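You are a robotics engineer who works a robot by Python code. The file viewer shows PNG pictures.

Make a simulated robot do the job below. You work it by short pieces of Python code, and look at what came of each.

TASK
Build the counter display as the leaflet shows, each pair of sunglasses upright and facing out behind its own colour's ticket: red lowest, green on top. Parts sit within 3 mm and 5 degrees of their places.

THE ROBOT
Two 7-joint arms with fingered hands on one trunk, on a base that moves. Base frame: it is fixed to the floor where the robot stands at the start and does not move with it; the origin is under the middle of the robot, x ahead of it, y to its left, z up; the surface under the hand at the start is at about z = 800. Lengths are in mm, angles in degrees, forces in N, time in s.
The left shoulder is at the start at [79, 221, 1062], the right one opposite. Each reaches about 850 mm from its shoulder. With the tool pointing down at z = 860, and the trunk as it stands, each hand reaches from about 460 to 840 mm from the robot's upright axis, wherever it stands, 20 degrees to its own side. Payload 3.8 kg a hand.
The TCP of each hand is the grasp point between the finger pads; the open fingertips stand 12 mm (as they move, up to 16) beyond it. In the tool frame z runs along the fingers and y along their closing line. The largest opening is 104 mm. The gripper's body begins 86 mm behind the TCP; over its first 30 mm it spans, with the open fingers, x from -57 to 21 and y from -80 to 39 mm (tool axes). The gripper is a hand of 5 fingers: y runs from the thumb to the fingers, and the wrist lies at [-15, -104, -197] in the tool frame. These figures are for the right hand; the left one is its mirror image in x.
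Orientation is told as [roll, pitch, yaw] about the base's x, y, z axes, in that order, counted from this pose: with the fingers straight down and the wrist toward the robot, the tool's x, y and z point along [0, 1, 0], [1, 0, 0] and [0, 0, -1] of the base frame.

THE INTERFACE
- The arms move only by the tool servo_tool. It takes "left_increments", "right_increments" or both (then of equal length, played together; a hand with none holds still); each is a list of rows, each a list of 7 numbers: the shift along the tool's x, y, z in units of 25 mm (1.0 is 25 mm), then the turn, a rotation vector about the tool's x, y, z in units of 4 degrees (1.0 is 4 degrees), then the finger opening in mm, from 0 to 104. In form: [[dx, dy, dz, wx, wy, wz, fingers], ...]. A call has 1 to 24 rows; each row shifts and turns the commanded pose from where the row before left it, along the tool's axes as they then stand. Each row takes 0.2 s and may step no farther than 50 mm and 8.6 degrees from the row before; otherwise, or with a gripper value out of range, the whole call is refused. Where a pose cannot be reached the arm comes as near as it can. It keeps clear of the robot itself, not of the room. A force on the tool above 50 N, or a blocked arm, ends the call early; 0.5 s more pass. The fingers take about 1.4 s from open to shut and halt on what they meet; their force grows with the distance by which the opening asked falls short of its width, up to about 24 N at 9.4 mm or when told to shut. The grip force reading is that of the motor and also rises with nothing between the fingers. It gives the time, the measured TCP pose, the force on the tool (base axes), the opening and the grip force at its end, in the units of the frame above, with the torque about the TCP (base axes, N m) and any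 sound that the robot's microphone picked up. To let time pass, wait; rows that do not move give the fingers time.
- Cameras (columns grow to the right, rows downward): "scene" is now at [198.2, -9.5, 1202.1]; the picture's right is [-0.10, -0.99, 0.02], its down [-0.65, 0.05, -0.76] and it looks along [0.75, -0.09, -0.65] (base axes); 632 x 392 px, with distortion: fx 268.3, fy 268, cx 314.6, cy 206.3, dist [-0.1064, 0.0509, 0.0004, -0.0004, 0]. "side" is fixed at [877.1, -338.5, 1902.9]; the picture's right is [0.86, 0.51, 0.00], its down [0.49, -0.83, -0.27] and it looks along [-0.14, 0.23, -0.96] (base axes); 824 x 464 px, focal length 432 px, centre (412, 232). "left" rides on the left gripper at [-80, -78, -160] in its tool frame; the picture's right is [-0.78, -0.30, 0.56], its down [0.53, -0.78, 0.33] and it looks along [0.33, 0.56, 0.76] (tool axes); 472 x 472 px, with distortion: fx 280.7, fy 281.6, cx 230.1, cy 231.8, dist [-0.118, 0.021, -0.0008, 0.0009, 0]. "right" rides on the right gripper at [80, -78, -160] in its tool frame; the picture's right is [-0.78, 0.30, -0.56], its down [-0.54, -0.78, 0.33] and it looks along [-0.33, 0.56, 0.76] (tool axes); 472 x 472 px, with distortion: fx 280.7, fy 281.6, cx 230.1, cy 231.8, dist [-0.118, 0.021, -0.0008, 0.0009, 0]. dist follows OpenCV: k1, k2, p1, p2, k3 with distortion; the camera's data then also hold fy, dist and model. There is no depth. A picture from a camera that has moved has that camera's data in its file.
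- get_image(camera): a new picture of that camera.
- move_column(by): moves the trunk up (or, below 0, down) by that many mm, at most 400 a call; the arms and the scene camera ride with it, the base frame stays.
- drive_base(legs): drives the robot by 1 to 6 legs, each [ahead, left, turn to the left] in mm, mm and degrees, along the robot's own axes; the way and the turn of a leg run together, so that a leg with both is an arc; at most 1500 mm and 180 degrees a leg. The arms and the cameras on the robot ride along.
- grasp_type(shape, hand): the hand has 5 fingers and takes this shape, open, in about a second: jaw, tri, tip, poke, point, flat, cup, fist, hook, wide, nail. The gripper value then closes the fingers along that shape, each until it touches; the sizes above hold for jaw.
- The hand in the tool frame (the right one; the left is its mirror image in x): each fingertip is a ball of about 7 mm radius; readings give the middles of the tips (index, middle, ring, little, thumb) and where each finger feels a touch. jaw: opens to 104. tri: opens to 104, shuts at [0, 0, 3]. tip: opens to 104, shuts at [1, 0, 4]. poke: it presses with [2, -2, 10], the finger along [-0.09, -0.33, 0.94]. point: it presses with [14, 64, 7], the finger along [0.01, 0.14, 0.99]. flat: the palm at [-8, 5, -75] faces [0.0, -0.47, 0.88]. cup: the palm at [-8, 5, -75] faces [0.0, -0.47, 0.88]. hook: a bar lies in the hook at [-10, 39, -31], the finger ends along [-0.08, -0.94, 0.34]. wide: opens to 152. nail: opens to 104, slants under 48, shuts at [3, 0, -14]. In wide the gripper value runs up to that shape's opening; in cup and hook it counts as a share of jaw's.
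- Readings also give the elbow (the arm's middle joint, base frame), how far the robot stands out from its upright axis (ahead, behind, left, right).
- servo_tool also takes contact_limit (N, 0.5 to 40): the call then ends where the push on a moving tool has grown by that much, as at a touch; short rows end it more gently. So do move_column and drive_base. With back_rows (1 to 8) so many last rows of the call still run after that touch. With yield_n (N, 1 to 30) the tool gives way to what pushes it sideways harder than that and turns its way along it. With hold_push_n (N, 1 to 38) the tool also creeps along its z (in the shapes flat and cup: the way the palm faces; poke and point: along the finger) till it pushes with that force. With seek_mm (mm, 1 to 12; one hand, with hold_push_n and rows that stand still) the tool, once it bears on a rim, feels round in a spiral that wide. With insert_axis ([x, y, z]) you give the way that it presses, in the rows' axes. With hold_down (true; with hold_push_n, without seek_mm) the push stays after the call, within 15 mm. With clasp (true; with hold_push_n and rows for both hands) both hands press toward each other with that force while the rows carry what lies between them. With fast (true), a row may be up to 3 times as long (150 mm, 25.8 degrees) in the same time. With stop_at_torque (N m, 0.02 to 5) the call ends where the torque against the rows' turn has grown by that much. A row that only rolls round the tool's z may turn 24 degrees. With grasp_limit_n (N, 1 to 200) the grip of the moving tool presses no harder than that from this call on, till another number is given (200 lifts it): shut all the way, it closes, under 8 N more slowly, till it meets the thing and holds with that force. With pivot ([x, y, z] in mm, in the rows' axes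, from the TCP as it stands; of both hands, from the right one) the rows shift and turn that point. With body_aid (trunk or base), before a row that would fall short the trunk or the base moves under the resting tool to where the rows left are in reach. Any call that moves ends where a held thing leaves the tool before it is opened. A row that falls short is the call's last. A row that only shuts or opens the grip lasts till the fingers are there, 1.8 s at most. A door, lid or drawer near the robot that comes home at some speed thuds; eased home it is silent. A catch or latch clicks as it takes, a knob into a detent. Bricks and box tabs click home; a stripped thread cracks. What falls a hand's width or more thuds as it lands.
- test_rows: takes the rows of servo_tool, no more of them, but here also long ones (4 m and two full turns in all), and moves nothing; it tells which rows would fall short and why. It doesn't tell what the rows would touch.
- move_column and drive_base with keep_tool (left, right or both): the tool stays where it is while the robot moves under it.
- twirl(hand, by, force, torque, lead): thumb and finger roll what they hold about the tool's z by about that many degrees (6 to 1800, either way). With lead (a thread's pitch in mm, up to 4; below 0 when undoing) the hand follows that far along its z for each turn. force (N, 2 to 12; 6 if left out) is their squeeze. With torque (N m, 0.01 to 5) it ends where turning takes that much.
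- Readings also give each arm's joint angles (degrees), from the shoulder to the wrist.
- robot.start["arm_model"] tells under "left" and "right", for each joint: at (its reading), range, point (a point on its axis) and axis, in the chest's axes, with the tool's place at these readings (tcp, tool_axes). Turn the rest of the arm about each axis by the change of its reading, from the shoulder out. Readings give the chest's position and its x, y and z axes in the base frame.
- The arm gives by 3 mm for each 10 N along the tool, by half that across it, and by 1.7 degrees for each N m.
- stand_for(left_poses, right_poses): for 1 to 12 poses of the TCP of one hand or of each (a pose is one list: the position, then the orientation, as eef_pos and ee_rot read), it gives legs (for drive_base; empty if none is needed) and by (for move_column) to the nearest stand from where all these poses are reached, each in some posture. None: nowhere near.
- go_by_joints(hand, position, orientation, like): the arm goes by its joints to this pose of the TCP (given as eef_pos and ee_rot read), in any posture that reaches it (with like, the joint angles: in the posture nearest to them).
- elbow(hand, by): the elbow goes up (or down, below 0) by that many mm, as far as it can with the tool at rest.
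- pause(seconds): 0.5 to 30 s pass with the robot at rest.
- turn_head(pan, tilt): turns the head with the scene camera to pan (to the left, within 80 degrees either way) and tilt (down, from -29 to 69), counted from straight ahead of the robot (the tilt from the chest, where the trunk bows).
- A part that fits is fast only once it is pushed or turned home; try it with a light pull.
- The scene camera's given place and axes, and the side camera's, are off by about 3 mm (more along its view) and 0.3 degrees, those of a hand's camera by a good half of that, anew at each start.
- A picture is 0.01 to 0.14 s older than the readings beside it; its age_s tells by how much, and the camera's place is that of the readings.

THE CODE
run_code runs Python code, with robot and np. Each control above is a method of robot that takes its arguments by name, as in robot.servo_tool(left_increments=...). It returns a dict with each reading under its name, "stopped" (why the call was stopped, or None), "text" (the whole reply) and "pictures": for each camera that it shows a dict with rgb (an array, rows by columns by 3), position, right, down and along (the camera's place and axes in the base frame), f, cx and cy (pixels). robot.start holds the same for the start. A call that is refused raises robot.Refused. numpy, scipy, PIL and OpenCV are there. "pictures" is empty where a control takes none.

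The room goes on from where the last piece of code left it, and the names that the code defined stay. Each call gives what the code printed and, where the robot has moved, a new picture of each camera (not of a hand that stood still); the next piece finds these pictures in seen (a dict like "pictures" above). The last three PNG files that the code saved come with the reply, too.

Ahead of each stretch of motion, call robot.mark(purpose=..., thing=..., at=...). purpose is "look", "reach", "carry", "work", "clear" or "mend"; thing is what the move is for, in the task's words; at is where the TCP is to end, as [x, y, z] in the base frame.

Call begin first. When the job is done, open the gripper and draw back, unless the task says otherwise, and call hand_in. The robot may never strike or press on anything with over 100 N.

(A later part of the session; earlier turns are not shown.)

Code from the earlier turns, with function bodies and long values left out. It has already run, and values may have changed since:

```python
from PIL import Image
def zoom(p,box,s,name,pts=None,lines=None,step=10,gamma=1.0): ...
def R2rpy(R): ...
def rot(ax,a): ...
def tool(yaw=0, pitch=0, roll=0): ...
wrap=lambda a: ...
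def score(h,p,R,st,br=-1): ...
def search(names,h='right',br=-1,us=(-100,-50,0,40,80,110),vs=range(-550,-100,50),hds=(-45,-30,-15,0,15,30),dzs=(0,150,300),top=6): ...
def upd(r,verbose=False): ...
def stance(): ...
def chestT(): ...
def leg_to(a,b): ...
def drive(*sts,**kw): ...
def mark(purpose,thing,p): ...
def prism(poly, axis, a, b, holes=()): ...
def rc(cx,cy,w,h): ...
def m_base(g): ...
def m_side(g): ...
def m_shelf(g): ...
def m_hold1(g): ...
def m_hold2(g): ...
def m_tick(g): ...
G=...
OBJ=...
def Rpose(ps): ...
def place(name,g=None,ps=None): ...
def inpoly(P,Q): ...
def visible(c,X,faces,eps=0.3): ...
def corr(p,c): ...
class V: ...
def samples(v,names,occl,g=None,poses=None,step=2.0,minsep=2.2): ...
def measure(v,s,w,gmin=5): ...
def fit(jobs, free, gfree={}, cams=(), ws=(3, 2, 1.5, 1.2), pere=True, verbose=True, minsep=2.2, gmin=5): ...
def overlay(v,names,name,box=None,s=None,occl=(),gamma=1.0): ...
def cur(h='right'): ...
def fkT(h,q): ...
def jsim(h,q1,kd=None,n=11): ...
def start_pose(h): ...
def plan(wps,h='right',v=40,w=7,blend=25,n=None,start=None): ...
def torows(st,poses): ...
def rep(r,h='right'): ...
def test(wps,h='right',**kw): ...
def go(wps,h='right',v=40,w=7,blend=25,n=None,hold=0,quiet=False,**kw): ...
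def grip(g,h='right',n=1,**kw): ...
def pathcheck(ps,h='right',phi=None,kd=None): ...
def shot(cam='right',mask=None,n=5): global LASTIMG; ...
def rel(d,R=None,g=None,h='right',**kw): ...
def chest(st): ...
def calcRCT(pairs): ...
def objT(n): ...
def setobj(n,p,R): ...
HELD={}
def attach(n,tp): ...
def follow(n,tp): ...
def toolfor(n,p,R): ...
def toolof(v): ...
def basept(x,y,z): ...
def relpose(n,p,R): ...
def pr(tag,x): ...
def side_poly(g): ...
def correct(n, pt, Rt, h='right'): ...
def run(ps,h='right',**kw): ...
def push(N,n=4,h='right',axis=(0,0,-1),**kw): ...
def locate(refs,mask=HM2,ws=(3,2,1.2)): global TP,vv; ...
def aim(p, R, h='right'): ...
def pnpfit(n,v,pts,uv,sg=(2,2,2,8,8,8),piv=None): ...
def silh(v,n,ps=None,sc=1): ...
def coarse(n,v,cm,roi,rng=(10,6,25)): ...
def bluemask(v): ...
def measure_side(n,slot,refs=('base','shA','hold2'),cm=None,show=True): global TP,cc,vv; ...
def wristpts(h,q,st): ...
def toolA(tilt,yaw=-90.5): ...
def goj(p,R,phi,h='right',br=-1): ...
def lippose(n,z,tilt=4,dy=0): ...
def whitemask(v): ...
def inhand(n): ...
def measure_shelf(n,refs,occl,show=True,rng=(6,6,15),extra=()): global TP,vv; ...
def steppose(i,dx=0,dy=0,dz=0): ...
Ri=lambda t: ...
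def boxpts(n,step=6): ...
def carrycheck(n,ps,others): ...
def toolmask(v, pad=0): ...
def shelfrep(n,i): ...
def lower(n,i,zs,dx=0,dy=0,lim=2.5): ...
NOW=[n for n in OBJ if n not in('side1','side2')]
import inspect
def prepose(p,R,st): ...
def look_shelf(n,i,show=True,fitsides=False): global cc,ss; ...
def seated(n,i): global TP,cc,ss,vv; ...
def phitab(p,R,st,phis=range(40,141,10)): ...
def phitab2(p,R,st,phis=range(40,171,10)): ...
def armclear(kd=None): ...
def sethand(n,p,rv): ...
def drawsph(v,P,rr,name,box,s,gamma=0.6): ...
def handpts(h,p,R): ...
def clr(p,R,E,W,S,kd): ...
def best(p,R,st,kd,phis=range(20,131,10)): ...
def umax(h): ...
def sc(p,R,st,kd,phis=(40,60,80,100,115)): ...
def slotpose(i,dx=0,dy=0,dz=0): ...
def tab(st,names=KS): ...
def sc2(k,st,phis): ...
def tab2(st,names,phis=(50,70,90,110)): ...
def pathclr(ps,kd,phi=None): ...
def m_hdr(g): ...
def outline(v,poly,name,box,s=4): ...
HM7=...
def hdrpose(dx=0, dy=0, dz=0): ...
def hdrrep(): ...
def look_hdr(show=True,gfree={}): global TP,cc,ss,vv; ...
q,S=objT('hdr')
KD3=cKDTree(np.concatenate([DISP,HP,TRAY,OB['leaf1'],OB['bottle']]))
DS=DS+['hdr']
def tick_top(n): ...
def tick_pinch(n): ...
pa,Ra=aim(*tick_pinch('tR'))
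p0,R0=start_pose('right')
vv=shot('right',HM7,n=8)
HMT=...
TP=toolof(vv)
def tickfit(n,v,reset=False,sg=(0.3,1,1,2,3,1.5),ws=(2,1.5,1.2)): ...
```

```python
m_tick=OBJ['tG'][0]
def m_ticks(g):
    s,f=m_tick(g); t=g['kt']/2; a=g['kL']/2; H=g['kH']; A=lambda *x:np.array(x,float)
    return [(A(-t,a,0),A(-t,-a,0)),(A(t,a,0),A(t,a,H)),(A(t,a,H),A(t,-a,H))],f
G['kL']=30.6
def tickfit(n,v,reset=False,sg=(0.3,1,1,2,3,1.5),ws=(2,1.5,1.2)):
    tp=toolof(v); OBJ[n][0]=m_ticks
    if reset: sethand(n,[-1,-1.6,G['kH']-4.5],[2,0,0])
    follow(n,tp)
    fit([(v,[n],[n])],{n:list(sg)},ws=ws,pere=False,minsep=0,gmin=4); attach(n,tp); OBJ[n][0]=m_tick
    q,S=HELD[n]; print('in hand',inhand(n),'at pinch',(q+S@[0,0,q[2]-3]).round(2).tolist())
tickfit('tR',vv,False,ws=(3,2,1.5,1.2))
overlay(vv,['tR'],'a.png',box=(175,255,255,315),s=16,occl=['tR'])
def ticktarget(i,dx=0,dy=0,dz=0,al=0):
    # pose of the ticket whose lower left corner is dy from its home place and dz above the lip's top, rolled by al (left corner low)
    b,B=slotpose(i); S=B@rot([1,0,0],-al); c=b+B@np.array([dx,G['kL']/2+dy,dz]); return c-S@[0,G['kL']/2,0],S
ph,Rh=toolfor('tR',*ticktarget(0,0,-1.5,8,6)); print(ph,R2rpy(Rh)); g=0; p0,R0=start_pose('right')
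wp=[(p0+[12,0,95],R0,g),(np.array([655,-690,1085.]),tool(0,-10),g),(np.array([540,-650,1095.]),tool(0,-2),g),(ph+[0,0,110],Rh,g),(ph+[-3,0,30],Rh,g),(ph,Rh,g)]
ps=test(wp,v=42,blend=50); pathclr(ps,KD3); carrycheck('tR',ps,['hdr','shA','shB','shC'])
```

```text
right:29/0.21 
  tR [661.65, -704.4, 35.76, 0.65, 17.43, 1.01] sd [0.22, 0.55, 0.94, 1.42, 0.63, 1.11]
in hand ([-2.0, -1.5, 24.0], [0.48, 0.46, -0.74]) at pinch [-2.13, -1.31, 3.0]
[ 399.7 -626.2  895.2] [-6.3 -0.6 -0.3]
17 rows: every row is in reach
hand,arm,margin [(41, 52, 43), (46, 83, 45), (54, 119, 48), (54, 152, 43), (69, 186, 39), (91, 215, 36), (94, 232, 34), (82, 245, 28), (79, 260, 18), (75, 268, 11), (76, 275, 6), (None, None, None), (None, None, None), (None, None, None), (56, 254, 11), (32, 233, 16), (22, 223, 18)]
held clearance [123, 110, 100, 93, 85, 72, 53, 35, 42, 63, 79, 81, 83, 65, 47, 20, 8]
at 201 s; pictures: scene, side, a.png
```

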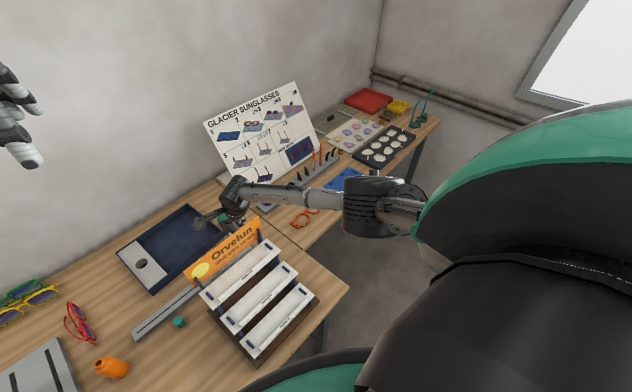

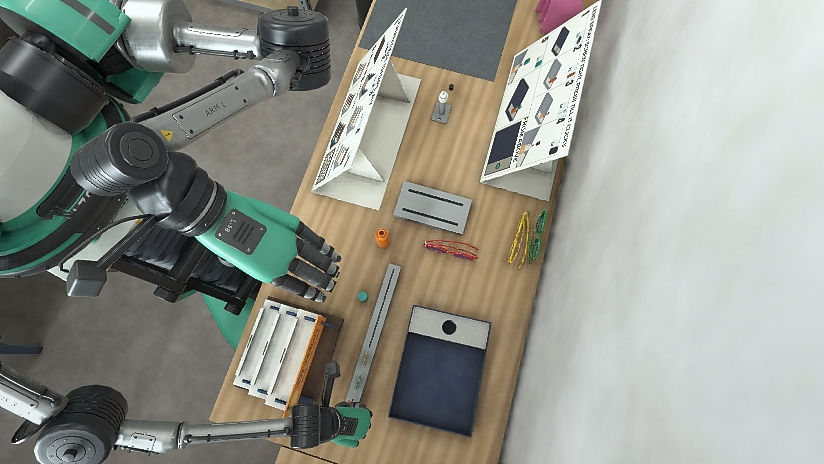

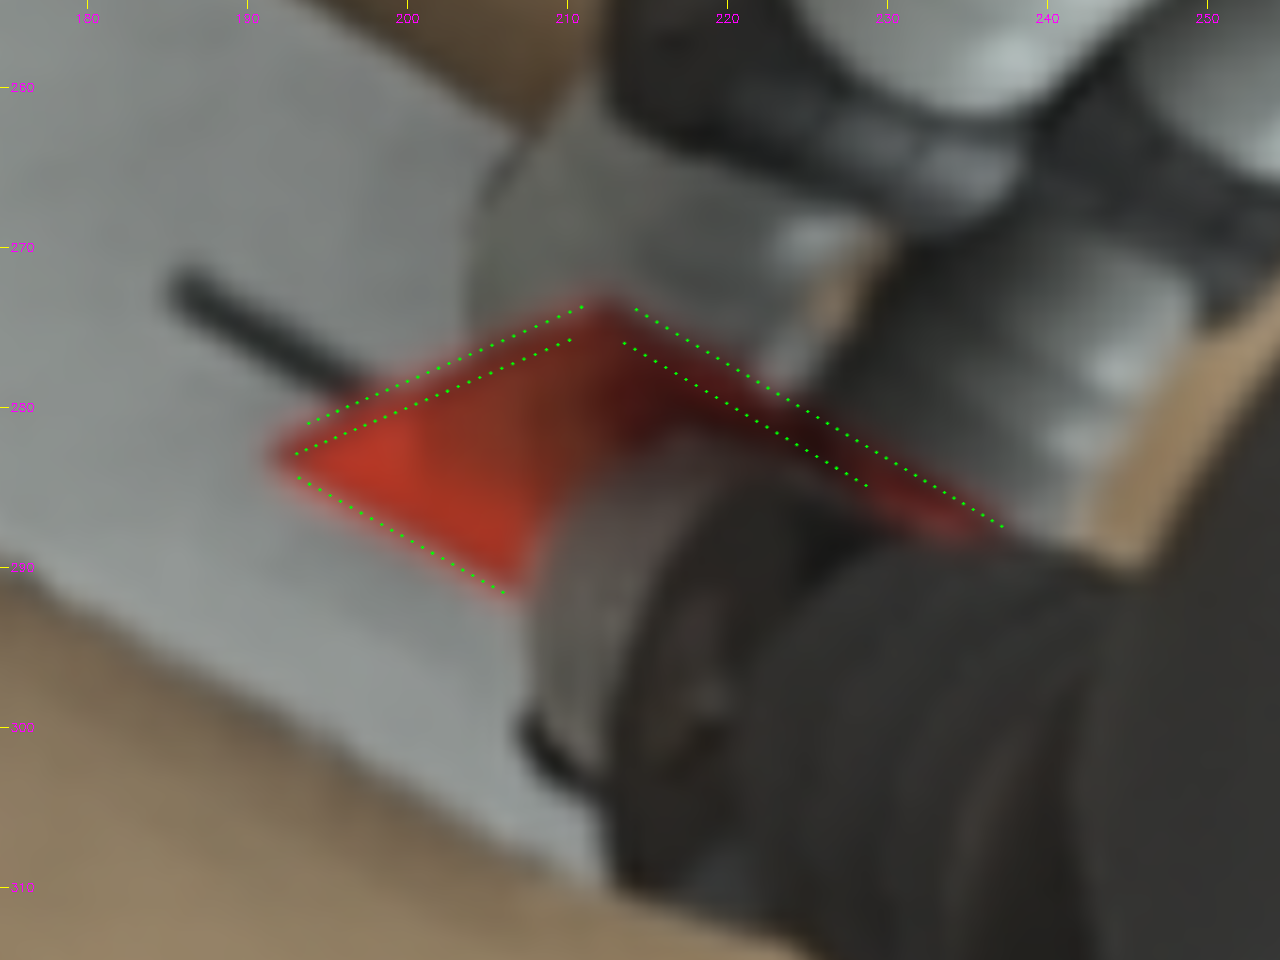

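```python
wp=[(p0+[12,0,95],R0,g),(np.array([660,-690,1085.]),tool(0,-10),g),(np.array([545,-655,1092.]),tool(0,-3),g),(np.array([455,-632,995.]),Rh,g),(ph+[2,0,35],Rh,g),(ph,Rh,g)]
ps=test(wp,v=42,blend=50); pathclr(ps,KD3); carrycheck('tR',ps,['hdr','shA','shB','shC'])
r=go(wp,v=42,blend=50)
def tickrep(n,i):
    b,B=slotpose(i); q,S=objT(n); pr('rel',relpose(n,b,B))
    print('lower corners L,R vs home:',[(B.T@(q+S@np.array([0,s*G['kL']/2,0])-b)-[0,s*G['kL']/2,0]).round(2).tolist() for s in(1,-1)])
SH=['shA','shB','shC']
def look_tick(n,i,show=True,sg=(0.3,1,0.5,2,3,1.5)):
    global vv,TP
    vv=shot('right',HMT,n=8); follow(n,toolof(vv))
    fit([(vv,DS,NOW)],{},ws=(3,2,1.2),verbose=False); follow(n,toolof(vv))
    fit([(vv,[SH[i]],NOW)],{},ws=(1.5,1.2),verbose=False); TP=toolof(vv)
    tickfit(n,vv,sg=sg); tickrep(n,i)
    if show:
        overlay(vv,[n,SH[i]],'a.png',box=(160,255,240,320),s=11,occl=NOW); a=Image.open('a.png').copy(); zoom(vv.p,(160,255,240,320),11,'a.png'); b=Image.open('a.png').copy()
        im=Image.new('RGB',(a.width*2,a.height)); im.paste(a,(0,0)); im.paste(b,(a.width,0)); im.save('a.png')
look_tick('tR',0)
```

```text
16 rows: every row is in reach
hand,arm,margin [(41, 52, 43), (46, 84, 46), (54, 121, 48), (56, 155, 43), (74, 189, 39), (94, 217, 36), (93, 233, 34), (80, 245, 28), (72, 255, 18), (58, 253, 13), (53, 252, 10), (65, 255, 9), (55, 256, 10), (50, 247, 12), (31, 231, 16), (22, 223, 18)]
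held clearance [123, 110, 100, 94, 86, 74, 52, 33, 38, 58, 51, 50, 37, 41, 20, 8]
t 205.0 stop None | p [ 398.7 -623.8  894.7] rpy [-6.1 -0.6 -0.5] F [-0.   0.7 -0.5] T [0.0, 0.0, -0.01] gap 0.1 gf 6.5 q [18, 53, -80, 126, -13, -71, 76] E [ 159. -902. 1192.]
   > right_touch: [[9.7, 0.5, 4.0], [-8.7, -0.2, 2.6], -, -, [-0.1, -2.1, 3.0]]
   > right joints allow a turn about the tool's z of: [90.0, -280.0]
   > stops so far: 1
right:26/0.27 
  tR [395.93, -629.53, 70.17, -5.95, 1.18, 1.09] sd [0.26, 0.53, 0.47, 1.33, 0.74, 1.14]
in hand ([-2.6, -1.6, 24.1], [1.76, 0.18, -1.71]) at pinch [-2.62, -0.94, 3.01]
rel [-2.55, -0.19, 10.05] [-6.1, 1.27, 0.69]
lower corners L,R vs home: [[-2.77, -0.28, 8.43], [-2.33, -0.1, 11.67]]
at 205 s; pictures: scene, right, side, a.png
```

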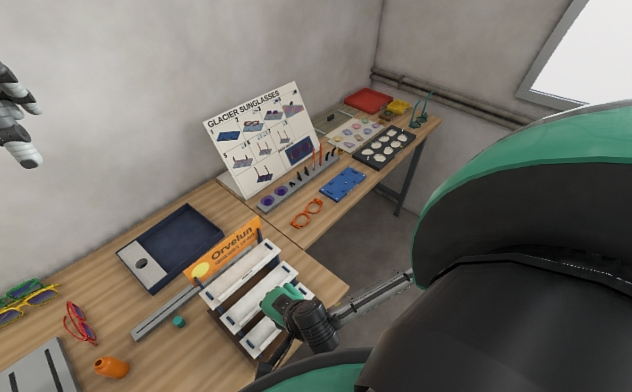

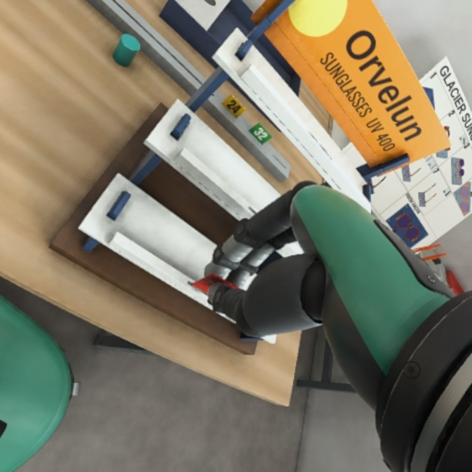

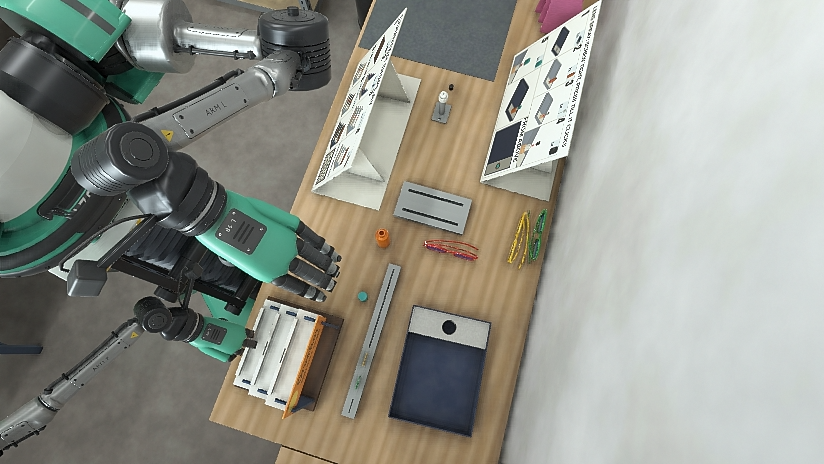

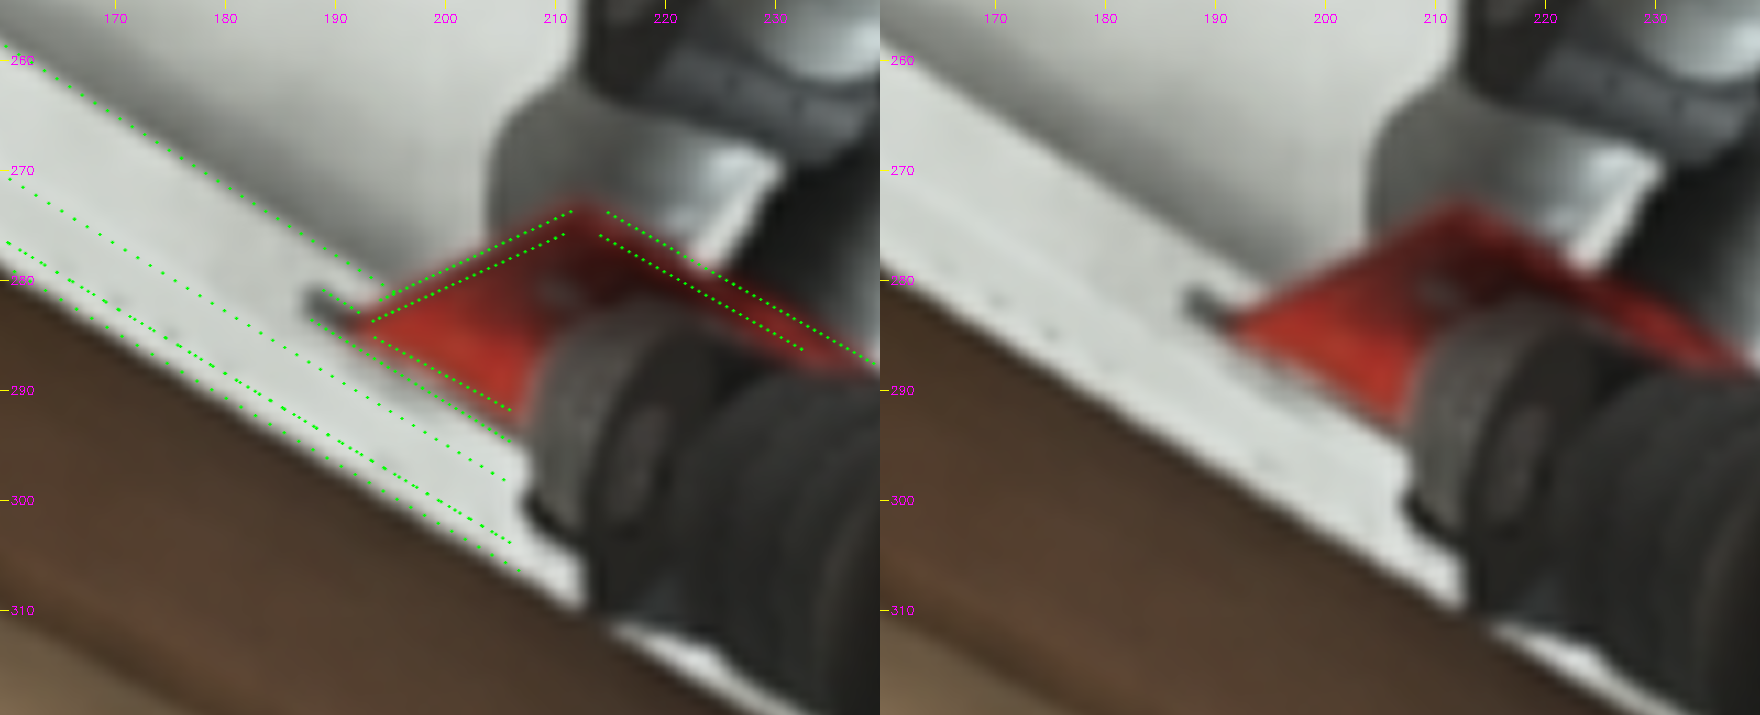

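```python
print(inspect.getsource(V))
q,S=objT('tR'); setobj('tR',q+[-0.45,0.3,0],S); attach('tR',TP)
pa,Ra=correct('tR',*ticktarget(0,-1.0,-1.2,2.5,6)); p0,R0=start_pose('right'); print(pa-p0)
r=go([(pa,R0,0)],n=3,contact_limit=1.5)
look_tick('tR',0)
```

```text
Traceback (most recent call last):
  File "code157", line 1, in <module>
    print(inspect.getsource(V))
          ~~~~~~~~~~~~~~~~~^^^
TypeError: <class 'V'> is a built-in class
at 205 s; pictures: none, as the robot has not moved
```

```python
print(vv.im[284,200],vv.p['rgb'][284,200],vv.im[295,185],vv.p['rgb'][295,185])
q,S=objT('tR'); setobj('tR',q+[-0.45,0.3,0],S); attach('tR',TP)
pa,Ra=correct('tR',*ticktarget(0,-1.0,-1.2,2.5,6)); p0,R0=start_pose('right'); print(pa-p0)
r=go([(pa,R0,0)],n=3,contact_limit=1.5)
look_tick('tR',0)
```

```text
[160.1  56.7  44.9] [152  48  37] [83.  73.8 65.4] [73 64 56]
[ 1.5 -1.3 -5.9]
t 206.0 stop None | p [ 399.6 -627.1  890.1] rpy [-6.1 -0.6 -0.5] F [-0.3  0.2  0.9] T [0.0, 0.0, -0.02] gap 0.1 gf 6.3 q [18, 52, -80, 125, -13, -70, 77] E [ 155. -906. 1188.]
   > right_touch: [[8.8, -0.1, 3.9], [-9.0, -0.2, 2.9], -, -, [-0.5, -2.4, 2.7]]
   > right joints allow a turn about the tool's z of: [90.0, -280.0]
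   > stops so far: 1
right:29/0.17 
  tR [397.34, -631.51, 63.71, -5.77, 2.23, 1.16] sd [0.23, 0.51, 0.44, 1.31, 0.64, 1.13]
in hand ([-2.3, -2.0, 24.0], [2.76, 0.28, -1.99]) at pinch [-2.41, -1.02, 3.02]
rel [-1.17, -2.19, 3.59] [-5.92, 2.32, 0.76]
lower corners L,R vs home: [[-1.44, -2.27, 2.01], [-0.9, -2.11, 5.16]]
at 206 s; pictures: scene, right, side, a.png
```

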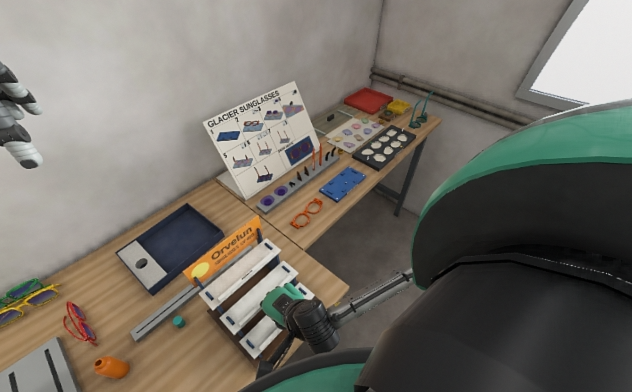

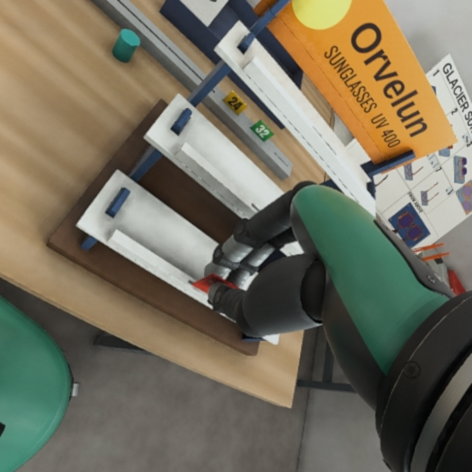

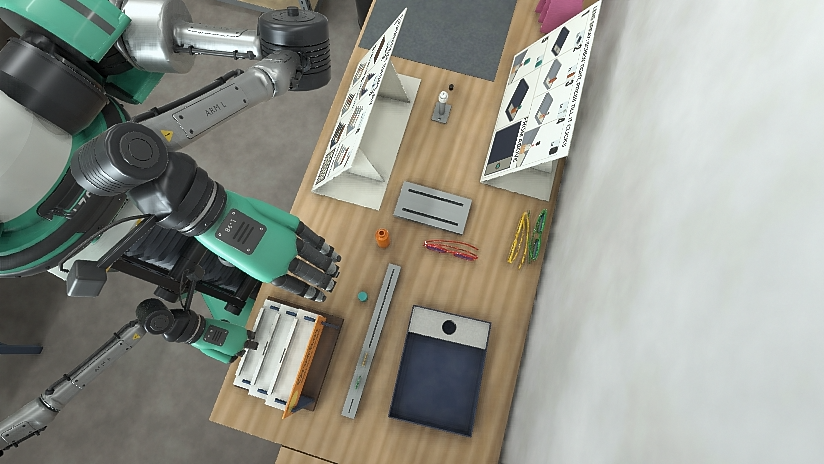

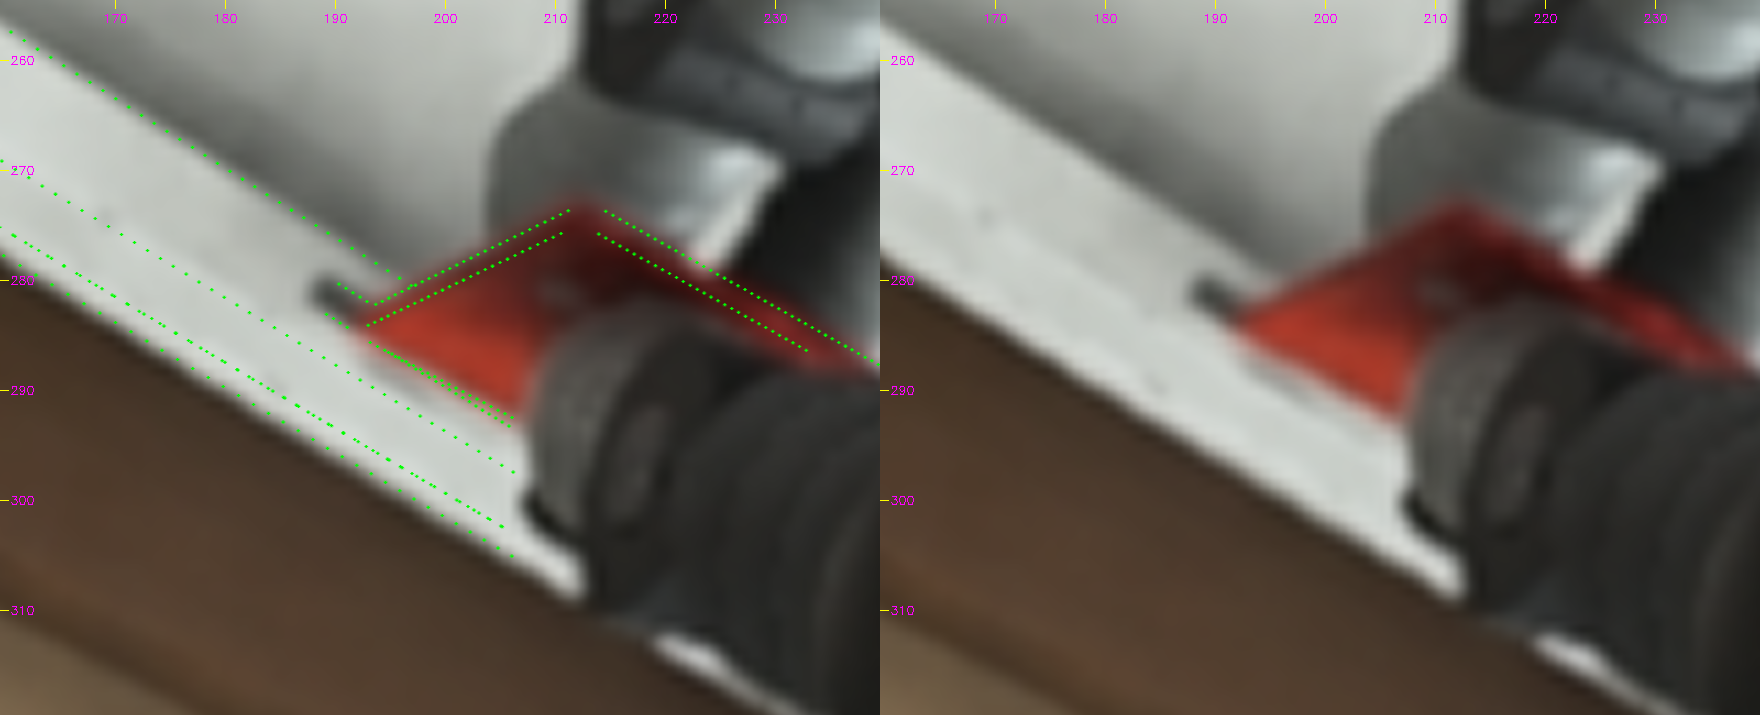

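```python
q,S=objT('tR'); setobj('tR',q+[-0.25,0.15,0],S); attach('tR',TP)
pa,Ra=correct('tR',*ticktarget(0,0,-1.6,0.9,6)); p0,R0=start_pose('right'); print(pa-p0)
r=go([(pa,Ra,0)],n=2,contact_limit=1.5)
look_tick('tR',0)
```

```text
[ 0.5  0.5 -1. ]
t 206.9 stop None | p [ 400.1 -624.4  889.3] rpy [-6.2 -3.  -1.2] F [0.8 0.6 0. ] T [-0.01, -0.04, 0.02] gap 0.1 gf 6.0 q [18, 52, -82, 124, -17, -70, 80] E [ 158. -900. 1186.]
   > right_touch: [[8.7, 0.1, 3.3], [-8.1, 0.8, 4.0], -, -, [0.0, -0.9, 3.2]]
   > right joints allow a turn about the tool's z of: [90.0, -280.0]
   > stops so far: 1
right:29/0.13 
  tR [398.54, -630.34, 62.8, -5.4, 2.05, 0.77] sd [0.25, 0.5, 0.45, 1.34, 0.68, 1.08]
in hand ([-2.3, -2.3, 24.0], [4.71, 0.8, -2.61]) at pinch [-2.55, -0.58, 3.07]
rel [0.04, -1.04, 2.68] [-5.55, 2.14, 0.38]
lower corners L,R vs home: [[-0.11, -1.11, 1.2], [0.2, -0.97, 4.16]]
at 207 s; pictures: scene, side, a.png
```

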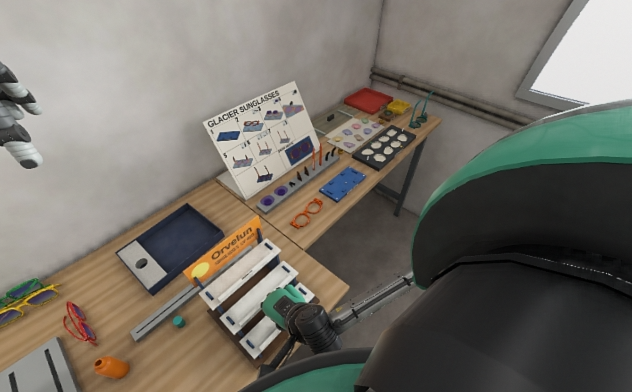

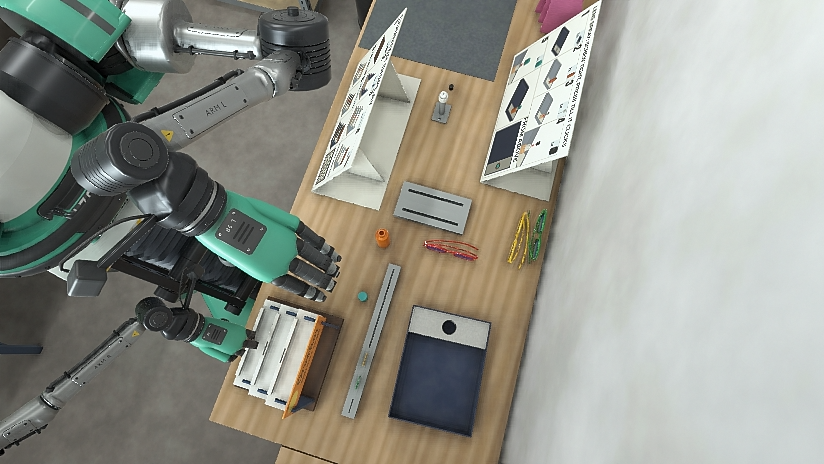

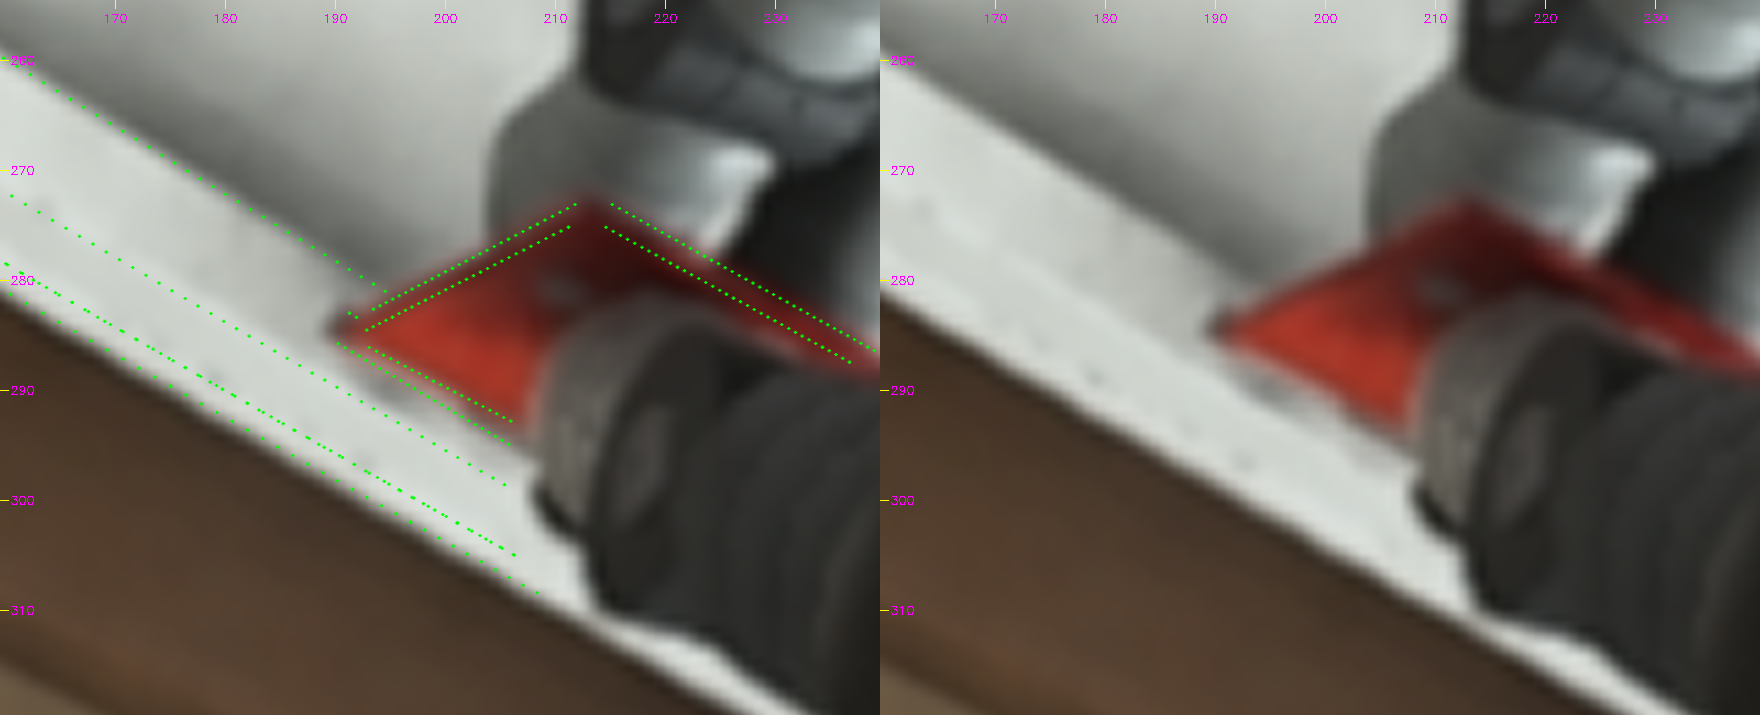

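```python
mark('work','red ticket',slotpose(0,dz=14)[0])
p0,R0=start_pose('right')
r=run([(p0+[0.1,0,-1.3],R0,0),(p0+[0.1,0.1,-2.6],R0,0),(p0+[0.0,0.3,-4],R0,0)],contact_limit=1.8)
look_tick('tR',0)
```

```text
t 208.3 stop stopped in row 3 (right hand): the force on the tool changed by as much as was asked; the commanded pose now lies on the row's line, as far along as the tool got | p [ 402.4 -625.4  885.5] rpy [-6.2 -3.  -1.2] F [0.1 0.1 0.7] T [0.01, 0.03, 0.0] gap 0.1 gf 6.5 q [18, 52, -82, 124, -17, -70, 80] E [ 158. -899. 1186.]
   > right_touch: [[9.0, -0.1, 3.1], [-8.4, 0.5, 2.9], -, -, [0.8, -2.0, 3.9]]
   > right joints allow a turn about the tool's z of: [100.0, -280.0]
   > stops so far: 1
right:31/0.15 
  tR [399.45, -631.33, 59.93, -4.83, 2.76, 1.44] sd [0.25, 0.51, 0.44, 1.28, 0.67, 1.07]
in hand ([-2.4, -2.5, 24.2], [5.4, 1.28, -3.16]) at pinch [-2.8, -0.46, 3.1]
rel [0.94, -2.03, -0.19] [-4.98, 2.86, 1.04]
lower corners L,R vs home: [[0.59, -2.1, -1.52], [1.28, -1.97, 1.14]]
at 208 s; pictures: scene, side, a.png
```

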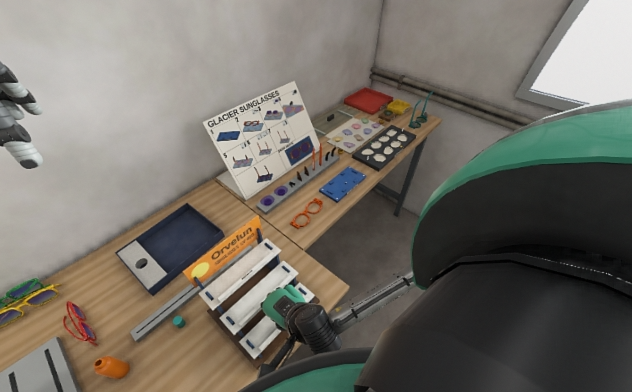

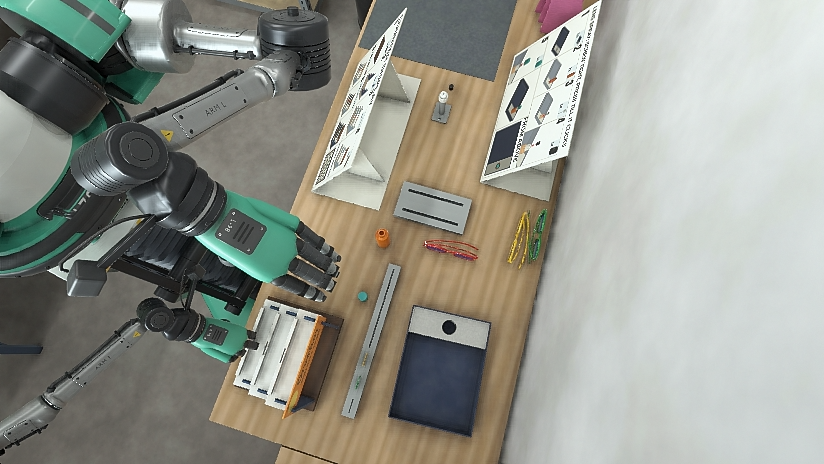

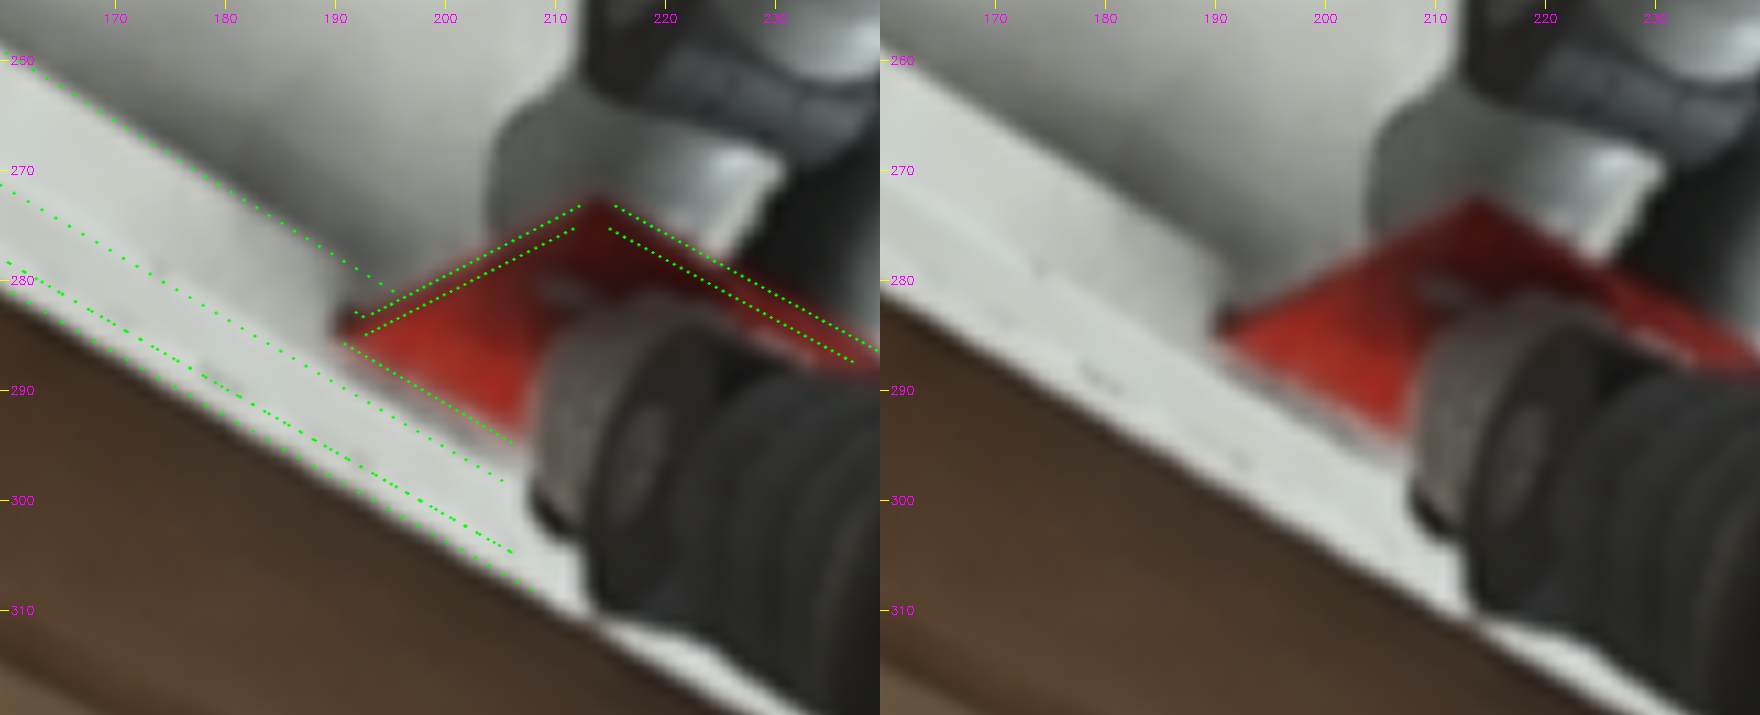

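```python
print(TP[0],R2rpy(TP[1])); TP1=TP
p0,R0=start_pose('right')
r=run([(p0+[-0.6,0.8,0.4],R0,0),(p0+[-1.0,1.5,0.4],R0,0),(p0+[-1.0,1.6,-0.6],R0,0),(p0+[-1.0,1.5,-1.8],R0,0),(p0+[-1.0,1.2,-3],R0,0)],contact_limit=2.5)
look_tick('tR',0); print(TP[0]-TP1[0])
```

```text
[ 400.8 -626.4  885.7] [-6.1 -2.9 -1.2]
t 209.8 stop stopped in row 5 (right hand): the force on the tool changed by as much as was asked; the commanded pose now lies on the row's line, as far along as the tool got | p [ 399.2 -624.3  886.7] rpy [-6.2 -3.  -1.2] F [ 0.7 -1.   2.5] T [-0.01, -0.03, 0.02] gap 0.1 gf 6.1 q [18, 52, -82, 124, -17, -70, 80] E [ 155. -899. 1186.]
   > right_touch: [[8.5, 0.2, 2.9], [-9.3, -0.2, 3.0], -, -, [-0.2, -1.9, 2.3]]
   > right joints allow a turn about the tool's z of: [90.0, -290.0]
   > stops so far: 1
right:31/0.27 
  tR [398.51, -630.13, 59.47, -4.12, 1.4, 0.96] sd [0.24, 0.53, 0.44, 1.34, 0.68, 1.11]
in hand ([-2.0, -2.3, 23.9], [4.07, 2.07, -2.55]) at pinch [-2.71, -0.75, 3.07]
rel [0.0, -0.83, -0.66] [-4.27, 1.49, 0.56]
lower corners L,R vs home: [[-0.18, -0.87, -1.8], [0.18, -0.79, 0.48]]
[-1.1  0.8 -0.7]
at 210 s; pictures: scene, side, a.png
```

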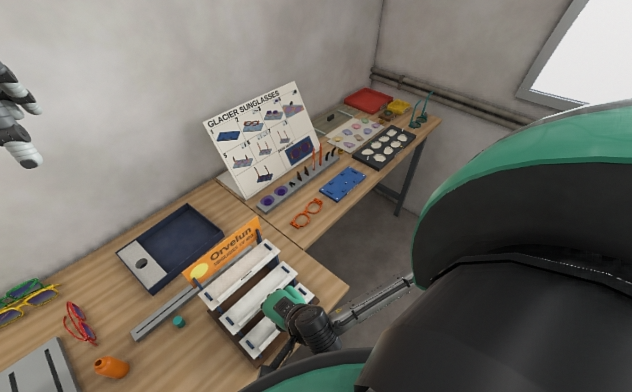

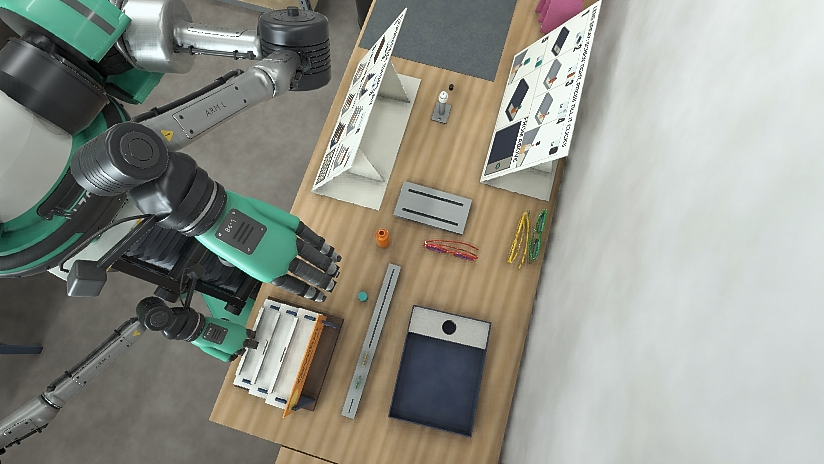

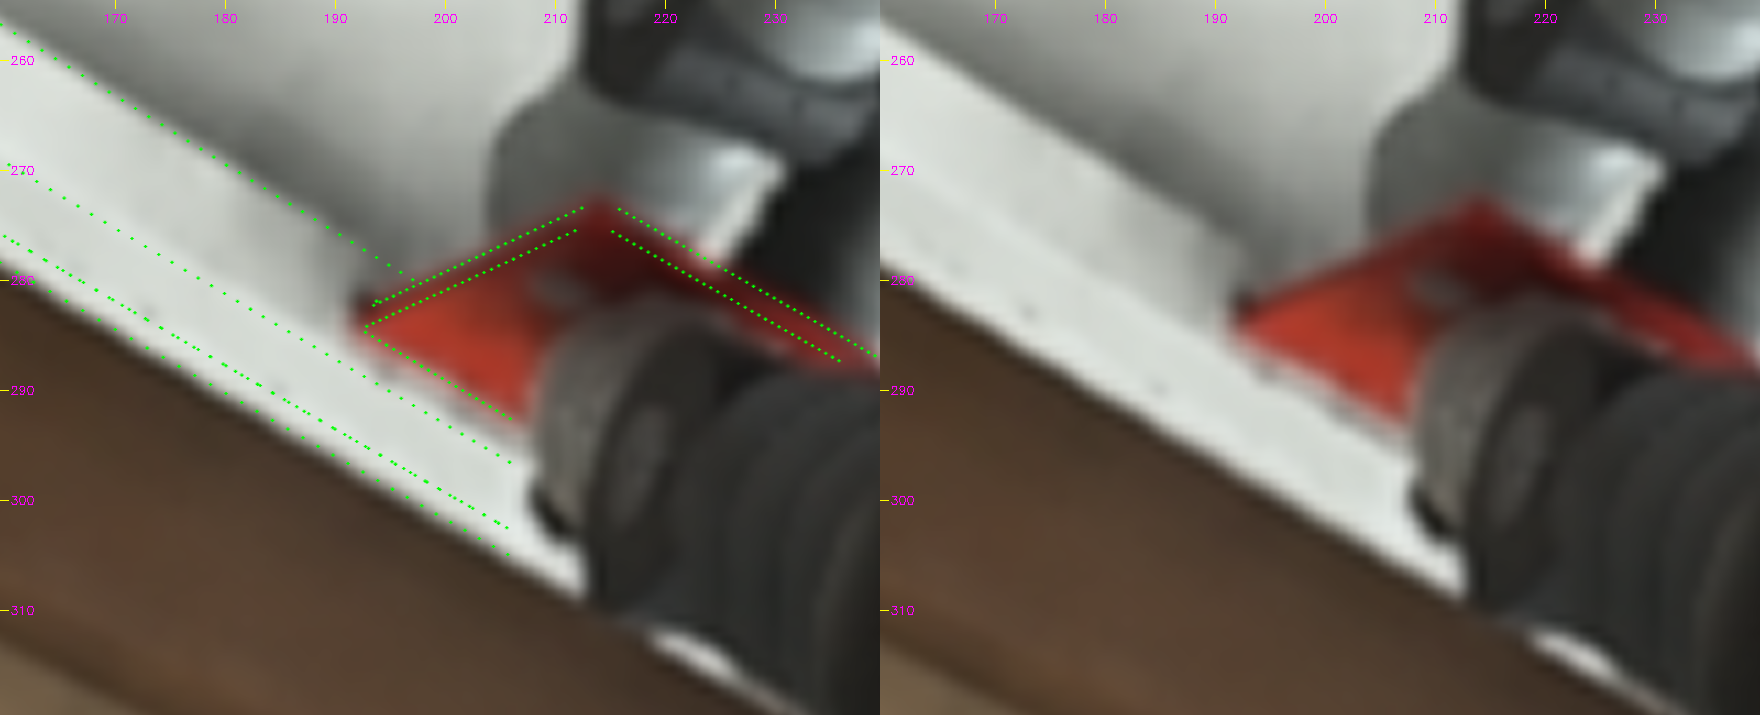

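```python
q,S=objT('tR'); c=vv.c(); cor=q+S@[0,G['kL']/2,0]; d=cor-c['position']; d/=d[2]; print(d)
G['kH']=27.5; setobj('tR',q+1.8*d,S@rot([0,1,0],1.6)); attach('tR',TP)
tickfit('tR',vv,sg=(0.3,1,0.2,2,3,1.5)); tickrep('tR',0)
TP1=TP; p0,R0=start_pose('right')
r=run([(p0+[0.2,-0.2,1.3],R0,0),(p0+[1.3,-0.9,1.6],R0,0),(p0+[1.3,-0.9,1.6],R0,0)])
look_tick('tR',0,sg=(0.3,1,0.3,2,3,1.5)); print(TP[0]-TP1[0])
```

```text
[-0.5  0.5  1. ]
right:31/0.23 
  tR [397.77, -629.32, 61.3, -3.19, 2.75, 0.96] sd [0.22, 0.5, 0.19, 1.35, 0.65, 1.1]
in hand ([-1.4, -2.9, 22.0], [5.44, 2.98, -2.64]) at pinch [-2.34, -1.09, 3.11]
rel [-0.73, -0.01, 1.17] [-3.34, 2.84, 0.57]
lower corners L,R vs home: [[-0.92, -0.04, 0.28], [-0.53, 0.02, 2.06]]
t 210.8 stop None | p [ 400.6 -623.4  886. ] rpy [-6.2 -3.  -1.2] F [0.9 0.1 0.1] T [0.01, 0.02, 0.01] gap 0.1 gf 5.8 q [18, 52, -82, 124, -17, -70, 80] E [ 154. -898. 1185.]
   > right_touch: [[9.4, 0.0, 2.7], [-10.0, 0.1, 2.8], -, -, [1.0, -2.2, 3.0]]
   > right joints allow a turn about the tool's z of: [90.0, -290.0]
   > stops so far: 1
right:31/0.19 
  tR [398.8, -628.84, 62.19, -3.12, 2.95, 1.49] sd [0.23, 0.49, 0.28, 1.3, 0.64, 1.08]
in hand ([-1.4, -3.0, 22.0], [5.65, 2.95, -3.1]) at pinch [-2.31, -1.11, 3.12]
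rel [0.3, 0.46, 2.06] [-3.27, 3.05, 1.09]
lower corners L,R vs home: [[-0.03, 0.43, 1.19], [0.64, 0.49, 2.93]]
[1.1 0.4 0.9]
at 211 s; pictures: scene, side, a.png
```

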